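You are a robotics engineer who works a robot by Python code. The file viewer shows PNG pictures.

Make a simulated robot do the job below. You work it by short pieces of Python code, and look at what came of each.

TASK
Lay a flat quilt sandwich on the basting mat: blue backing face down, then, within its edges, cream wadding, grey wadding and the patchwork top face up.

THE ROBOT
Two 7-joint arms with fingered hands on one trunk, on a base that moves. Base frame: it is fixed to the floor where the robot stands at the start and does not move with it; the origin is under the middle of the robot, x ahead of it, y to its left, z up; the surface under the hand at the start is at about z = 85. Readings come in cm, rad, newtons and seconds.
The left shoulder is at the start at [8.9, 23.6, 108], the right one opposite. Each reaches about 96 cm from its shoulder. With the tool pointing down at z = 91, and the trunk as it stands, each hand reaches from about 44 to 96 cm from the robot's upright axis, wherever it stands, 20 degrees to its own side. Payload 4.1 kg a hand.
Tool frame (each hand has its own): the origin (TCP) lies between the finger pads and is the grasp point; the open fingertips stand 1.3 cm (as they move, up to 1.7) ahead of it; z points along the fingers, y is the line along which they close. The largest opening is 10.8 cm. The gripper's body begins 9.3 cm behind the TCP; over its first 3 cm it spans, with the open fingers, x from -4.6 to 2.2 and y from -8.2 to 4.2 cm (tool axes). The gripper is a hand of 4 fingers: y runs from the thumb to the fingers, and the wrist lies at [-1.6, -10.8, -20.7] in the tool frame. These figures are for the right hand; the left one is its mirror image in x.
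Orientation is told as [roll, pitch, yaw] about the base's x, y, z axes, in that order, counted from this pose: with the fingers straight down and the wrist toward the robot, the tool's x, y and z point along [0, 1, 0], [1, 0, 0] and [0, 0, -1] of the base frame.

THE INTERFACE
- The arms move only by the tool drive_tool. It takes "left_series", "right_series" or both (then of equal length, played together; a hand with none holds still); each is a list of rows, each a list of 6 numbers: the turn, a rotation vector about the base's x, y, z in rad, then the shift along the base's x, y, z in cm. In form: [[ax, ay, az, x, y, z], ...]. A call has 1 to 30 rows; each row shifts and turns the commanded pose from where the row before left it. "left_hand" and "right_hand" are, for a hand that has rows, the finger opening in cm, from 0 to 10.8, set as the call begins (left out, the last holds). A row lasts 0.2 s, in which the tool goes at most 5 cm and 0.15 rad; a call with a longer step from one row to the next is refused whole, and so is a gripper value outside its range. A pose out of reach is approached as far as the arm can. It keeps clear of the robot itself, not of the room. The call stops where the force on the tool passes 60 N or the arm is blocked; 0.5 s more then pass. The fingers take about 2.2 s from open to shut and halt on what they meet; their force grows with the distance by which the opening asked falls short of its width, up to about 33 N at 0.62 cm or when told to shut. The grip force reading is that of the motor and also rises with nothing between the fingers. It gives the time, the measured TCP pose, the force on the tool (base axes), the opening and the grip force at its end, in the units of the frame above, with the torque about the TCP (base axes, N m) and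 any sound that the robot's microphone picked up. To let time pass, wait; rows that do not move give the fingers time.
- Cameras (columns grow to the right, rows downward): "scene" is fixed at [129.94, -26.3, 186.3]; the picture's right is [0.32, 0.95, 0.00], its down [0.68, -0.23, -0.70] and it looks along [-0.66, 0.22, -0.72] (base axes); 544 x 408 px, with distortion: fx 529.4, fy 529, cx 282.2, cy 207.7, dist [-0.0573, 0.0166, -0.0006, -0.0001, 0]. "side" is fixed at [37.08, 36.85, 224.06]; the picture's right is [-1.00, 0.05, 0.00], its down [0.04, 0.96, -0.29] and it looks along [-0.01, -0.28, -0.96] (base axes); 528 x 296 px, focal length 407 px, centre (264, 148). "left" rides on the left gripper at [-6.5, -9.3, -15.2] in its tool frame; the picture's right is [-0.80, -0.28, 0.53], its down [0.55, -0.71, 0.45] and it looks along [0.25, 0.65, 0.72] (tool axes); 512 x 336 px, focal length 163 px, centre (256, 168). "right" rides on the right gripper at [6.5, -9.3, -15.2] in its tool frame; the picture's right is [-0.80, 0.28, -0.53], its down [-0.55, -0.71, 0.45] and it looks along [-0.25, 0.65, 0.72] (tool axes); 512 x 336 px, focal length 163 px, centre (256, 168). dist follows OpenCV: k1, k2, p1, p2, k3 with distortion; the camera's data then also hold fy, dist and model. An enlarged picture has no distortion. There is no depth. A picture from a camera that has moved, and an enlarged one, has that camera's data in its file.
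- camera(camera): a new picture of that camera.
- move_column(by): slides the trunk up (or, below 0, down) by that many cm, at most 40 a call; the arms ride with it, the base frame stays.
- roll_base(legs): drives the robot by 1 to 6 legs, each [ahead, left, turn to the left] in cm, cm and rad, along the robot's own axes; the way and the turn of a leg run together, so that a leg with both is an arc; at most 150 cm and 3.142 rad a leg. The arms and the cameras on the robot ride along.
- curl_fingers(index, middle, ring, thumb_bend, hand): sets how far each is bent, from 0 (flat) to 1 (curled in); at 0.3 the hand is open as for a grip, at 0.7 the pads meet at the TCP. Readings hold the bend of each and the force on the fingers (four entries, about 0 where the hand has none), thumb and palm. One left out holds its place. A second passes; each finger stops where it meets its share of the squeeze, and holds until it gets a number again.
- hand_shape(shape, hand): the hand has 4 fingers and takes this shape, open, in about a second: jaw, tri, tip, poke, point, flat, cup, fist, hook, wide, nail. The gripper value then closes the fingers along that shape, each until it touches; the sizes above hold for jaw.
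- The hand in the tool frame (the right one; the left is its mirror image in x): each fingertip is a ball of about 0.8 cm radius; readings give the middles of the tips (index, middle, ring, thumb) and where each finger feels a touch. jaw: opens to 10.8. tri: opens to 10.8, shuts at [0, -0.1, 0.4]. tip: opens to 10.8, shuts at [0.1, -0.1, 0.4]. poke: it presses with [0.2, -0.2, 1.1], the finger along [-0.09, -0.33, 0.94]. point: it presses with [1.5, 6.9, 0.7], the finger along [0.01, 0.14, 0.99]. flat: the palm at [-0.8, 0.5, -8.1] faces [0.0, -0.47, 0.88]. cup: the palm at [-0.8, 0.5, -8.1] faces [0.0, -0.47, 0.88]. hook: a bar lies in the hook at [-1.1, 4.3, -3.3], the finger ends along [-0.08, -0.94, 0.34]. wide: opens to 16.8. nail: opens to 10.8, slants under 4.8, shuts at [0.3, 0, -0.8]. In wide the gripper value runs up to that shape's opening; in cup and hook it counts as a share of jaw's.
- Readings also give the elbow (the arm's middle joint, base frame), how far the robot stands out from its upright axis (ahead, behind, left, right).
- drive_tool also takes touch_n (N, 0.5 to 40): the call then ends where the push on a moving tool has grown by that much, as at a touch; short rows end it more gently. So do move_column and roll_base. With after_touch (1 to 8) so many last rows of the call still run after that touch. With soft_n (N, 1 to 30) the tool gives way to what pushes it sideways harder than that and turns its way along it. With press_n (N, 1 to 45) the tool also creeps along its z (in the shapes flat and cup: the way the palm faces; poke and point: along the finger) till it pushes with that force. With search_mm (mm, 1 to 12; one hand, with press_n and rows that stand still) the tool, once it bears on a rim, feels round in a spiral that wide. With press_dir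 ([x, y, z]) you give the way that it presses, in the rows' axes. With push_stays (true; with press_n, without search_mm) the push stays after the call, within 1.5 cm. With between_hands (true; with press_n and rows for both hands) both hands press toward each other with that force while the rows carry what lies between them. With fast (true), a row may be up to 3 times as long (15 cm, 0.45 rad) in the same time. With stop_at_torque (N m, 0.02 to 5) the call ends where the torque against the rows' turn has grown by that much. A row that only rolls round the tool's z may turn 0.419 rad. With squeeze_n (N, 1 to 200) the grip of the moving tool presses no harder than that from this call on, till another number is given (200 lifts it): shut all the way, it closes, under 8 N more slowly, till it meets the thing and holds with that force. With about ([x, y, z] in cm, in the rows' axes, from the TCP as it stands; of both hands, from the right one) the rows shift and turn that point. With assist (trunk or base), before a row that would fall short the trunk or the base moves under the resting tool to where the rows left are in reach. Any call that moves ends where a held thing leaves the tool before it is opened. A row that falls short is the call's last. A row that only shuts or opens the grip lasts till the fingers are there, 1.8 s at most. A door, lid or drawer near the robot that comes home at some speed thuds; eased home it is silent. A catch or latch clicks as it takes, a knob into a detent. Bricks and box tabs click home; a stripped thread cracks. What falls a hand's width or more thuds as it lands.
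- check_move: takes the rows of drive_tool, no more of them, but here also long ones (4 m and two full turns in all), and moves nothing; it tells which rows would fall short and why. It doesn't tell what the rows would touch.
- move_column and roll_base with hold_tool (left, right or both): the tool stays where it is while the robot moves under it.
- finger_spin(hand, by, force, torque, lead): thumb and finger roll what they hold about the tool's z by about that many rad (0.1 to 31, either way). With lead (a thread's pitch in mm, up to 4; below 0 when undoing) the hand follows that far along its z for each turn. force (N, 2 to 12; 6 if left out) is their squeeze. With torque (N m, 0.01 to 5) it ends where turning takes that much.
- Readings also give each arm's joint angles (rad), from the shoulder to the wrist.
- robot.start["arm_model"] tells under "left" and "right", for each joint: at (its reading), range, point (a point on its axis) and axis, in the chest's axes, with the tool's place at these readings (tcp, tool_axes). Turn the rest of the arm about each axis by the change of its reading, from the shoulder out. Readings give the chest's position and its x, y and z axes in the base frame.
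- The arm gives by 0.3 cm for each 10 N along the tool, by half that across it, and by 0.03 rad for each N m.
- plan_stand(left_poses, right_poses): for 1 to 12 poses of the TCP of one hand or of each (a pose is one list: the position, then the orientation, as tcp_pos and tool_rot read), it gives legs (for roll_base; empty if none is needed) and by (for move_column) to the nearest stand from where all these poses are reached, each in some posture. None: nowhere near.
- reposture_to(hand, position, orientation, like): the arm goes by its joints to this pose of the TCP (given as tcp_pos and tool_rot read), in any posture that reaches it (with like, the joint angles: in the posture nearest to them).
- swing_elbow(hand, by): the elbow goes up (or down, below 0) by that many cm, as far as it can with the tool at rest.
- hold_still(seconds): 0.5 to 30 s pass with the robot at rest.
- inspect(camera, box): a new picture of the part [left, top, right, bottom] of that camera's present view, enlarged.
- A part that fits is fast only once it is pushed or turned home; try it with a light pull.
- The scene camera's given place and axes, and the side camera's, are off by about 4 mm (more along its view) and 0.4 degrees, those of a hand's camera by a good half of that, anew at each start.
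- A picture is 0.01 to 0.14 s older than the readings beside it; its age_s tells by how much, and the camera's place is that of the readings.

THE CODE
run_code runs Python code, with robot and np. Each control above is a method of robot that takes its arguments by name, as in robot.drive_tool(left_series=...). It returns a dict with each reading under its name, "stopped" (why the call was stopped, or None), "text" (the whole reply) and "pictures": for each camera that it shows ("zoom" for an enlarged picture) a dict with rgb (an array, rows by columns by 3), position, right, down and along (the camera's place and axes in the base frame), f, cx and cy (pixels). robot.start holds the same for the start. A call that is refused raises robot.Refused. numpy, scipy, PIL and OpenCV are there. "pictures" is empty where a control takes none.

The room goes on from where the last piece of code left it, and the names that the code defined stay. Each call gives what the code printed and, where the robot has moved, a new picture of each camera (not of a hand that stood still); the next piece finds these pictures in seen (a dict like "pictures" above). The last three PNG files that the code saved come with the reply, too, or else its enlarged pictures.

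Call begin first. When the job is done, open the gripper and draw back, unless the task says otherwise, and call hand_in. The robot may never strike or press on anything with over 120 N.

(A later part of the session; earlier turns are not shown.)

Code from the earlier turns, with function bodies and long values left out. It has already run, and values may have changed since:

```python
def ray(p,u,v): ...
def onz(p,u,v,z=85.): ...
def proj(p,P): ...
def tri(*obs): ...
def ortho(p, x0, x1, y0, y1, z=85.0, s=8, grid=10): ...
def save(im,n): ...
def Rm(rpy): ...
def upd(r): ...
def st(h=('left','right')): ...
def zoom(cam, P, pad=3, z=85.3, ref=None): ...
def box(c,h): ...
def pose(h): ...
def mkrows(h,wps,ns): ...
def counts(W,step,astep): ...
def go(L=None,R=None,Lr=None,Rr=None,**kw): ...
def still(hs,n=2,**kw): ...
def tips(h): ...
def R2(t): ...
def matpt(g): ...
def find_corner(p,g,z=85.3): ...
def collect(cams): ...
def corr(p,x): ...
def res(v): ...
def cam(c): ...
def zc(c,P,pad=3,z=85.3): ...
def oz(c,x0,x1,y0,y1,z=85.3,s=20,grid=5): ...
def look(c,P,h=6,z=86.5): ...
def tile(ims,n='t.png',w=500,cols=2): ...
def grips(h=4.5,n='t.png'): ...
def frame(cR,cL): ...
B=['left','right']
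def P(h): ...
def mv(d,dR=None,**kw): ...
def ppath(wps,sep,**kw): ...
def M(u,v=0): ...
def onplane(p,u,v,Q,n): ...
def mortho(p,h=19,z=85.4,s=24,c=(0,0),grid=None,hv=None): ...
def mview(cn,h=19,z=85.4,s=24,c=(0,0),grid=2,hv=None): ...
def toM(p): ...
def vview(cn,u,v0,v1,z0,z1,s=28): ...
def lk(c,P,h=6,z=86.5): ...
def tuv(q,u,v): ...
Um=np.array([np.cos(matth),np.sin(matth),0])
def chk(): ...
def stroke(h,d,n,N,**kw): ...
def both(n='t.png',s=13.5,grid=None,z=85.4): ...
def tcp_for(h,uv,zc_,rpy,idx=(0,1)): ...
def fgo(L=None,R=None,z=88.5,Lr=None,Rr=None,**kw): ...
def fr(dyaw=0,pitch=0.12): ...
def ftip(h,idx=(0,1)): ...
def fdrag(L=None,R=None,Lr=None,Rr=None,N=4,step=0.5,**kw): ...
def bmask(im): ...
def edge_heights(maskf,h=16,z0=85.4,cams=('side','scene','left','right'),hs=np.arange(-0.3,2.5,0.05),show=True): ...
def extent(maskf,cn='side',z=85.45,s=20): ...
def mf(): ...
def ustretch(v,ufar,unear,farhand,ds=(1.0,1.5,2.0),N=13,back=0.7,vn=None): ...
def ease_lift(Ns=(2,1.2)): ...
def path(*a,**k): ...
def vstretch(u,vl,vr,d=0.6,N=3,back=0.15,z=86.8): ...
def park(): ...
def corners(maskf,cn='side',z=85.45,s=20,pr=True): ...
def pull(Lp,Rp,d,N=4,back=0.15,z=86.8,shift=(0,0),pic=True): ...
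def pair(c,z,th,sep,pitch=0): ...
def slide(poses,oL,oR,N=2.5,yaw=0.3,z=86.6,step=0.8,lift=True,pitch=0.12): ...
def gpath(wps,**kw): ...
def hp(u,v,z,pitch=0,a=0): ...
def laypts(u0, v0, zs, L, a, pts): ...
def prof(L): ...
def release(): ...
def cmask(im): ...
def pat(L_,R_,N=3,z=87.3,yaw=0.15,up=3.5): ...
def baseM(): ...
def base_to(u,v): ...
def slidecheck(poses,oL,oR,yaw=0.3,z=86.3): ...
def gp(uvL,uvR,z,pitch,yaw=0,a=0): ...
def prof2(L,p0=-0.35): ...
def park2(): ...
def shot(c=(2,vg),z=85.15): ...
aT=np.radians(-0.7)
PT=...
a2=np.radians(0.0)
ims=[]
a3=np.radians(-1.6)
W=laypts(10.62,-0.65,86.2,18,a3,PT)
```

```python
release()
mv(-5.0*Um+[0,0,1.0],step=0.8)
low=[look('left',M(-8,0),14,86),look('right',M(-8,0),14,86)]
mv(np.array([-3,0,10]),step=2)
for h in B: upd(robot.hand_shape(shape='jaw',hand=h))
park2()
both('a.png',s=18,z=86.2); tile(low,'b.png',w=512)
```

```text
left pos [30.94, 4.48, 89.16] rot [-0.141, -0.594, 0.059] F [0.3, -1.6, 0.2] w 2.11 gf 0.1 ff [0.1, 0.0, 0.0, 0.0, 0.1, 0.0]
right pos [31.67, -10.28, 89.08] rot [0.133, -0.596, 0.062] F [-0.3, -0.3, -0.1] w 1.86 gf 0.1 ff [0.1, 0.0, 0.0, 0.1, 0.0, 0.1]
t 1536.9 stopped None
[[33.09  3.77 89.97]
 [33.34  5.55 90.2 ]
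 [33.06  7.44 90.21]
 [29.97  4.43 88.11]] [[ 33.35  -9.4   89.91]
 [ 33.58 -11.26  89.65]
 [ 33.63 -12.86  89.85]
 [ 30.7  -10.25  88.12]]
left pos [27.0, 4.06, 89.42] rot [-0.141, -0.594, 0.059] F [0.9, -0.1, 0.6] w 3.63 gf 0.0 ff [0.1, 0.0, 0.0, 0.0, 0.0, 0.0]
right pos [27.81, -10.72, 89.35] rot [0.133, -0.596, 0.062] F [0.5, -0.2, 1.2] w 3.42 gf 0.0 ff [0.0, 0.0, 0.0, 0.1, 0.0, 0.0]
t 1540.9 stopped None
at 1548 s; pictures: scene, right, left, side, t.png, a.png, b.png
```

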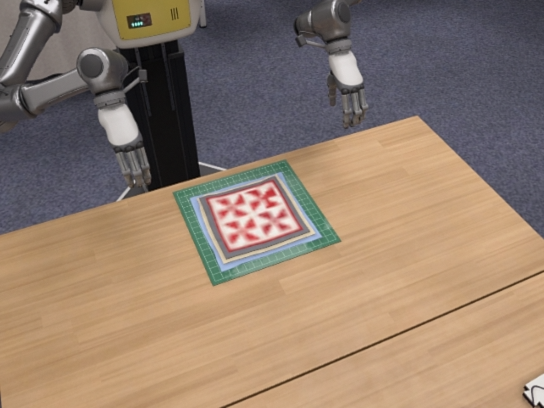

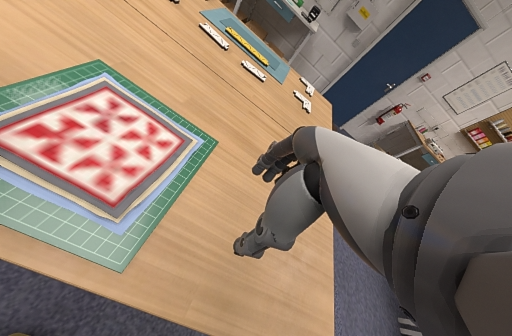

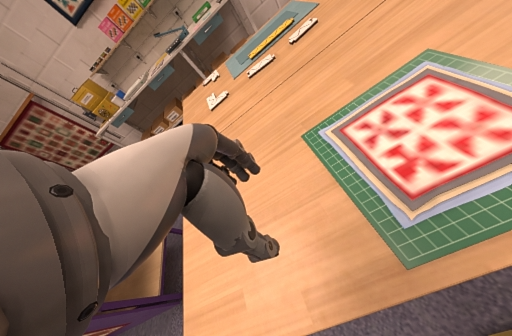

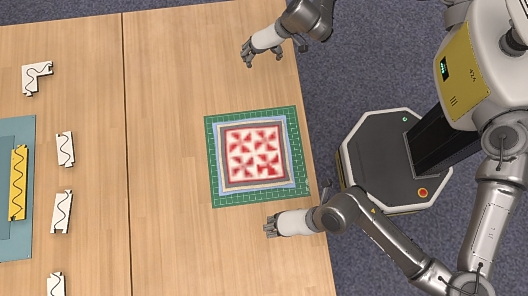

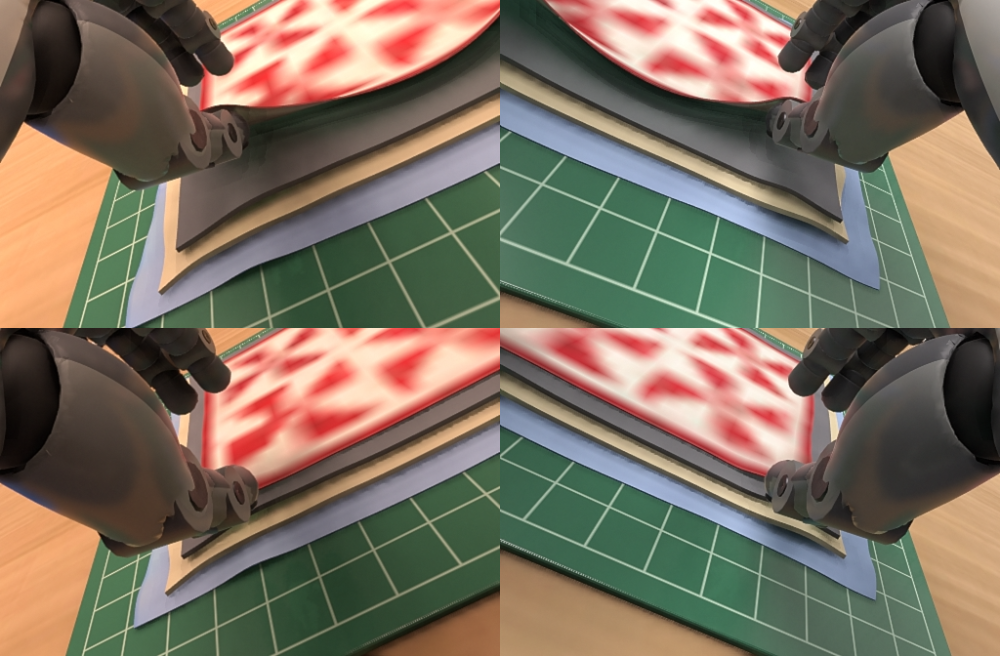

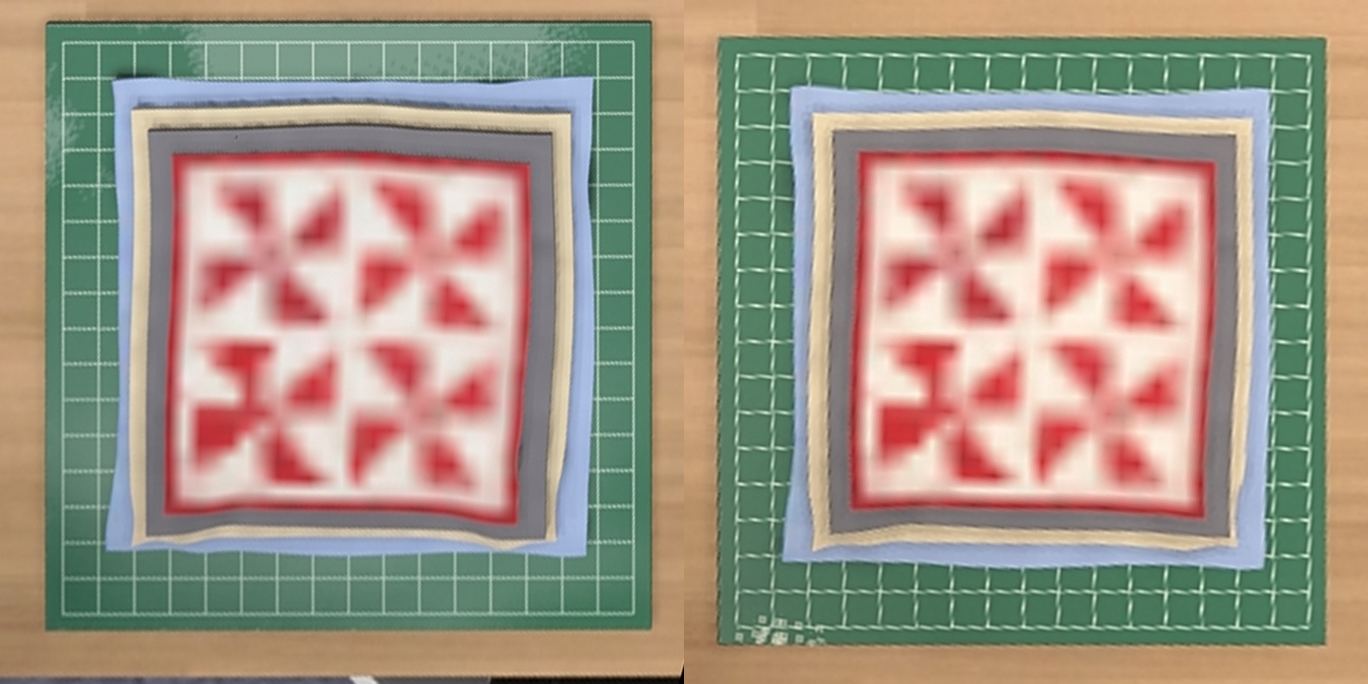

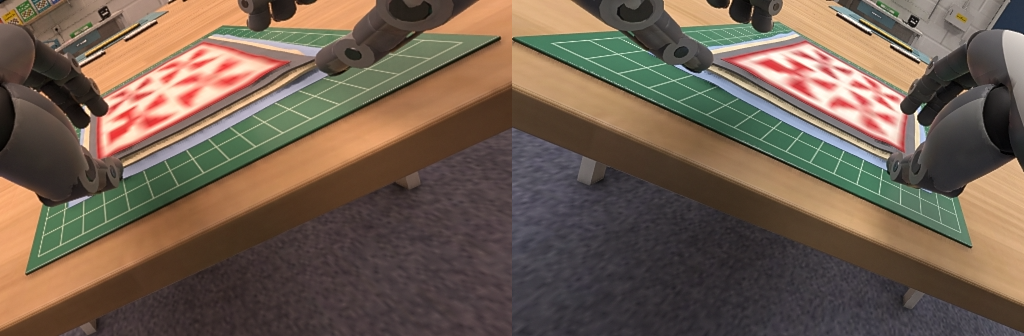

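```python
r = robot.hold_still(seconds=2)
print(r['text'][:1500])
try:
    both('a.png', s=18, z=86.2)
except Exception as e:
    print('err', e)
z = robot.camera(camera='scene')
from PIL import Image
Image.fromarray(z['pictures']['scene']['rgb']).resize((1088,816)).save('scene_last.png')
```

```text
time_s: 1550.5
left_tcp_pos: [29.58, 24.12, 106.0]
left_tool_rot: [-0.006, 0.001, 0.094]
left_contact_force: [-0.4, 0.1, 0.1]
left_mean force: [0.04, 0.04, -0.16]
left_torque: [-0.02, 0.0, 0.0]
left_width: 8.01
left_gripper_force: 0.0
left_shape: jaw
left_bend: [0.4, 0.4, 0.4, 0.41]
left_finger forces: [0.0, 0.0, 0.1, 0.0, 0.0, 0.0]
left_fingertips: [[-0.83, 4.82, 0.47], [1.02, 4.83, 0.36], [2.8, 4.85, 0.04], [0.56, -4.71, 0.3]]
left_joint angles: [0.937, 1.307, -0.908, 2.072, 0.96, -1.211, 1.056]
left_elbow: [-10.04, 43.94, 123.73]
right_tcp_pos: [34.48, -27.73, 105.89]
right_tool_rot: [0.007, -0.004, 0.098]
right_contact_force: [-0.3, 0.6, -0.4]
right_mean force: [0.03, -0.17, 0.27]
right_torque: [-0.03, 0.01, -0.02]
right_width: 8.43
right_gripper_force: 0.1
right_shape: jaw
right_bend: [0.4, 0.41, 0.4, 0.38]
right_finger forces: [0.1, 0.0, 0.0, 0.1, 0.0, 0.1]
right_fingertips: [[0.82, 4.66, 0.51], [-1.0, 4.67, 0.44], [-2.81, 4.77, 0.04], [-0.58, -4.8, 0.29]]
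right_joint angles: [0.901, 0.831, -0.721, 2.084, 0.724, -1.655, 1.098]
right_elbow: [8.03, -58.0, 112.28]
trunk travel left (down, up): [-75.7, 18.3]
robot x, y, heading: [-32.89, -15.2, 0.092]
stands out: [73.6, 28.9, 64.1, 54.1]
chest position: [-32.31, -15.01, 124.97]
chest axes: [[0.996, 0.0897, -0.0041], [-0.0897, 0.996, -0.0006], [0.0041, 0.001, 1.0]]
at 1550 s; pictures: scene, side, a.png, scene_last.png
```

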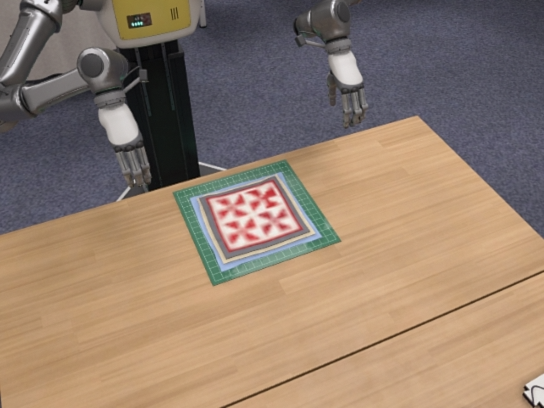

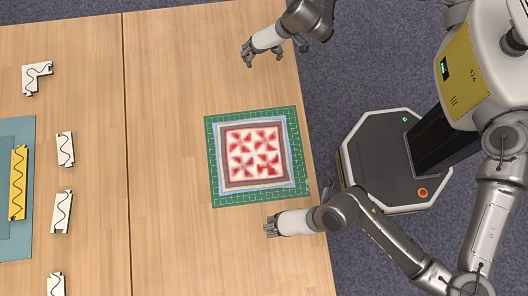

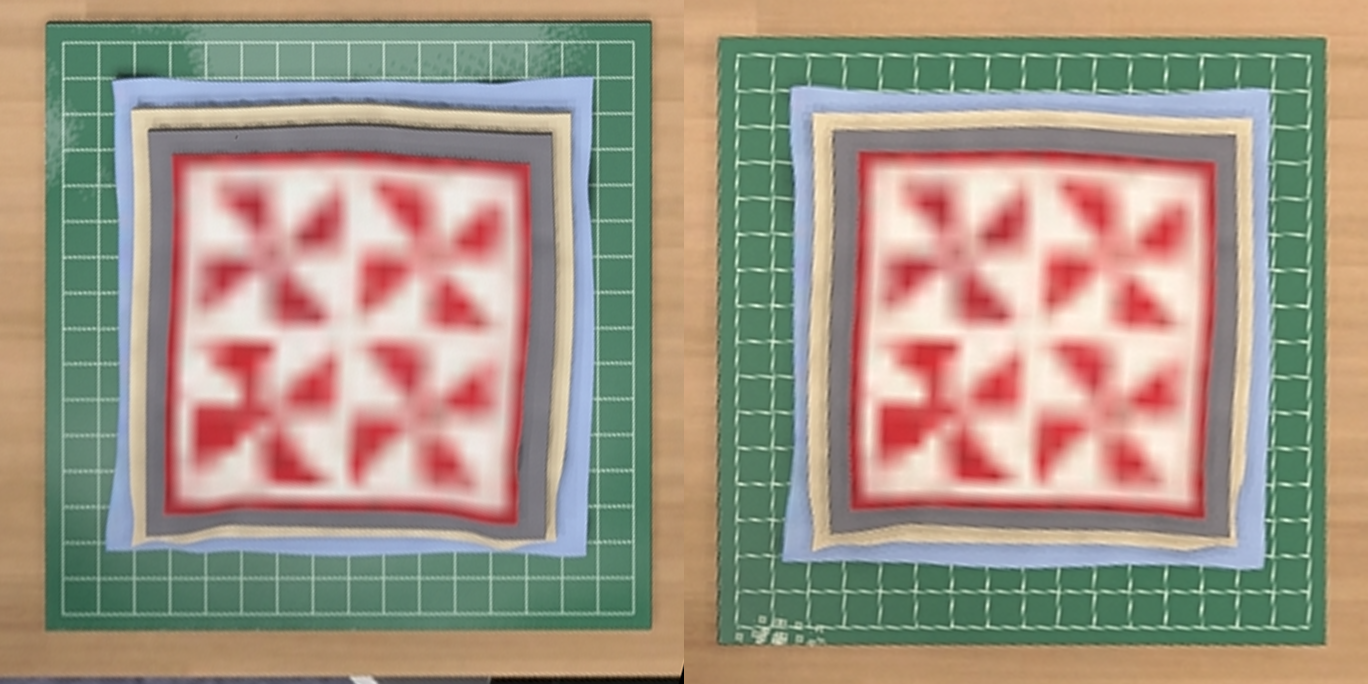

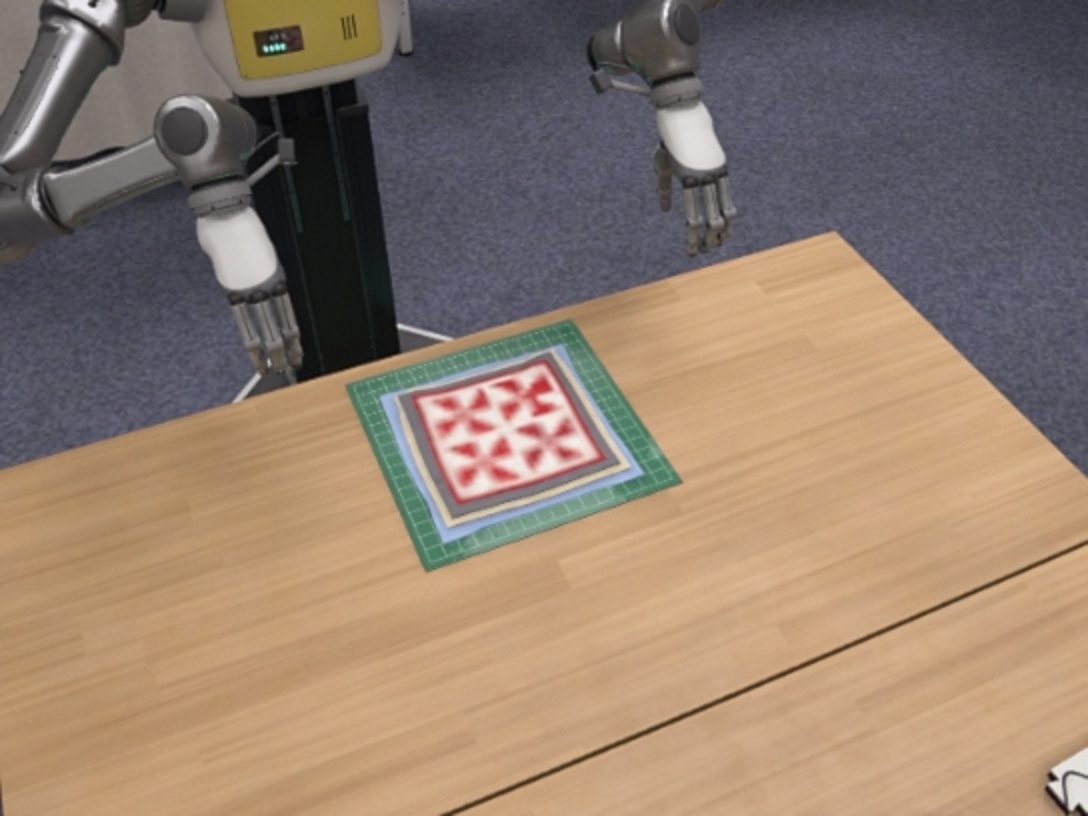

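```python
r = robot.drive_tool(left_series=[[0,0,0,-1,1,2.5]]*4+[[0]*6]*3, right_series=[[0,0,0,-1,-1,2.5]]*4+[[0]*6]*3, left_hand=10.8, right_hand=10.8)
print(r['stopped'], r['left_tcp_pos'], r['right_tcp_pos'], r['left_width'], r['right_width'])
r = robot.hold_still(seconds=1.5)
print(r['left_width'], r['right_width'])
both('a.png', s=18, z=86.2)
```

```text
None [25.73, 28.04, 115.98] [30.36, -31.71, 115.96] 10.7 10.57
10.7 10.57
at 1554 s; pictures: scene, right, left, side, a.png
```

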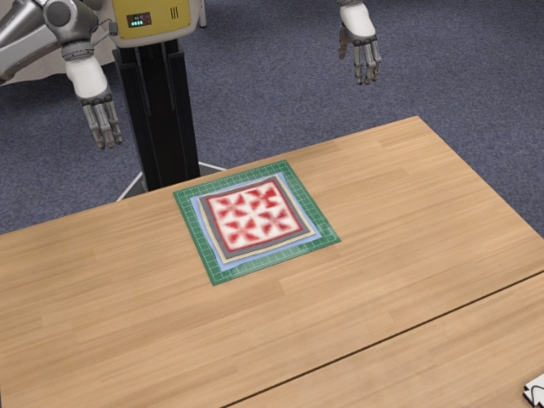

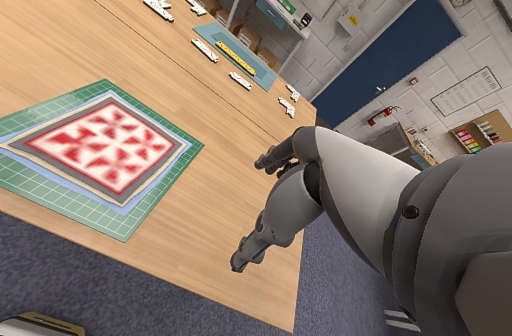

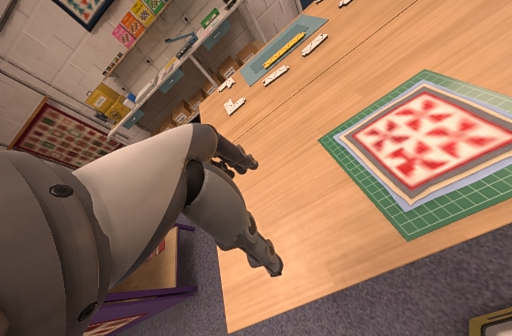

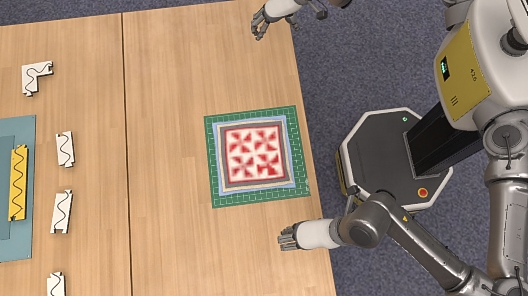

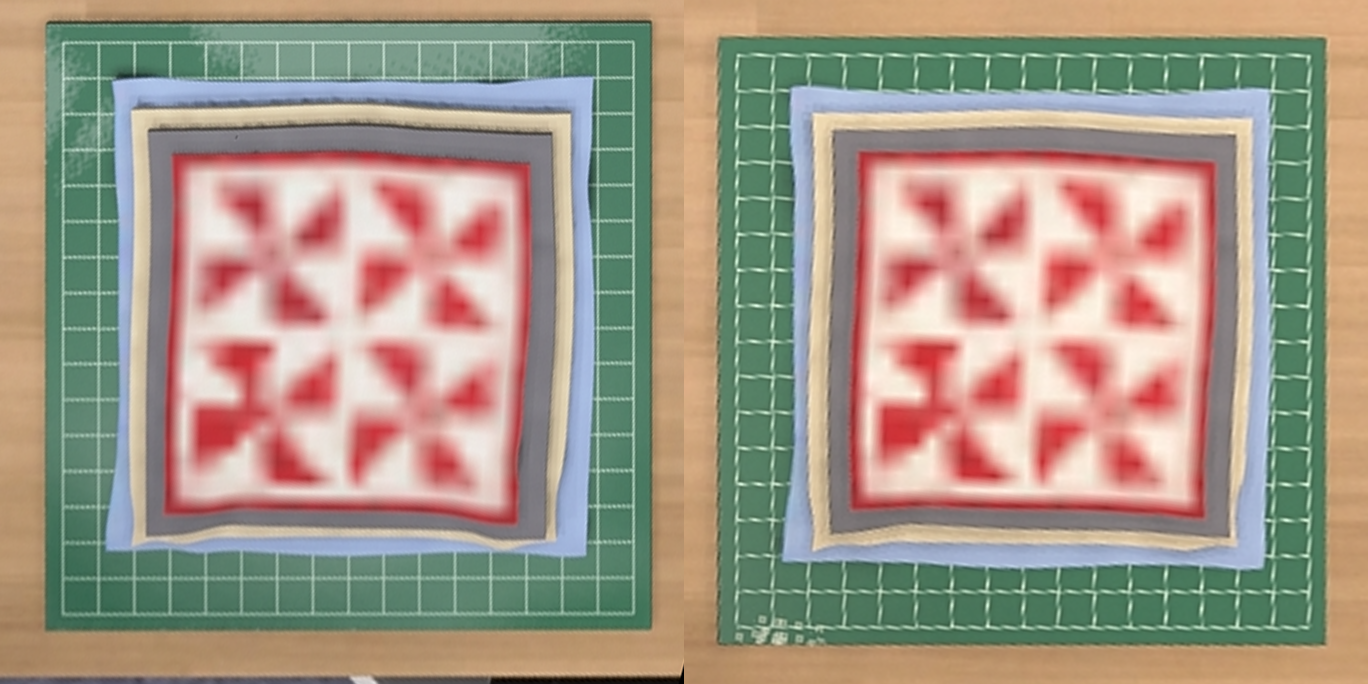

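Request:
hand_in()

```text
Handed in.
```

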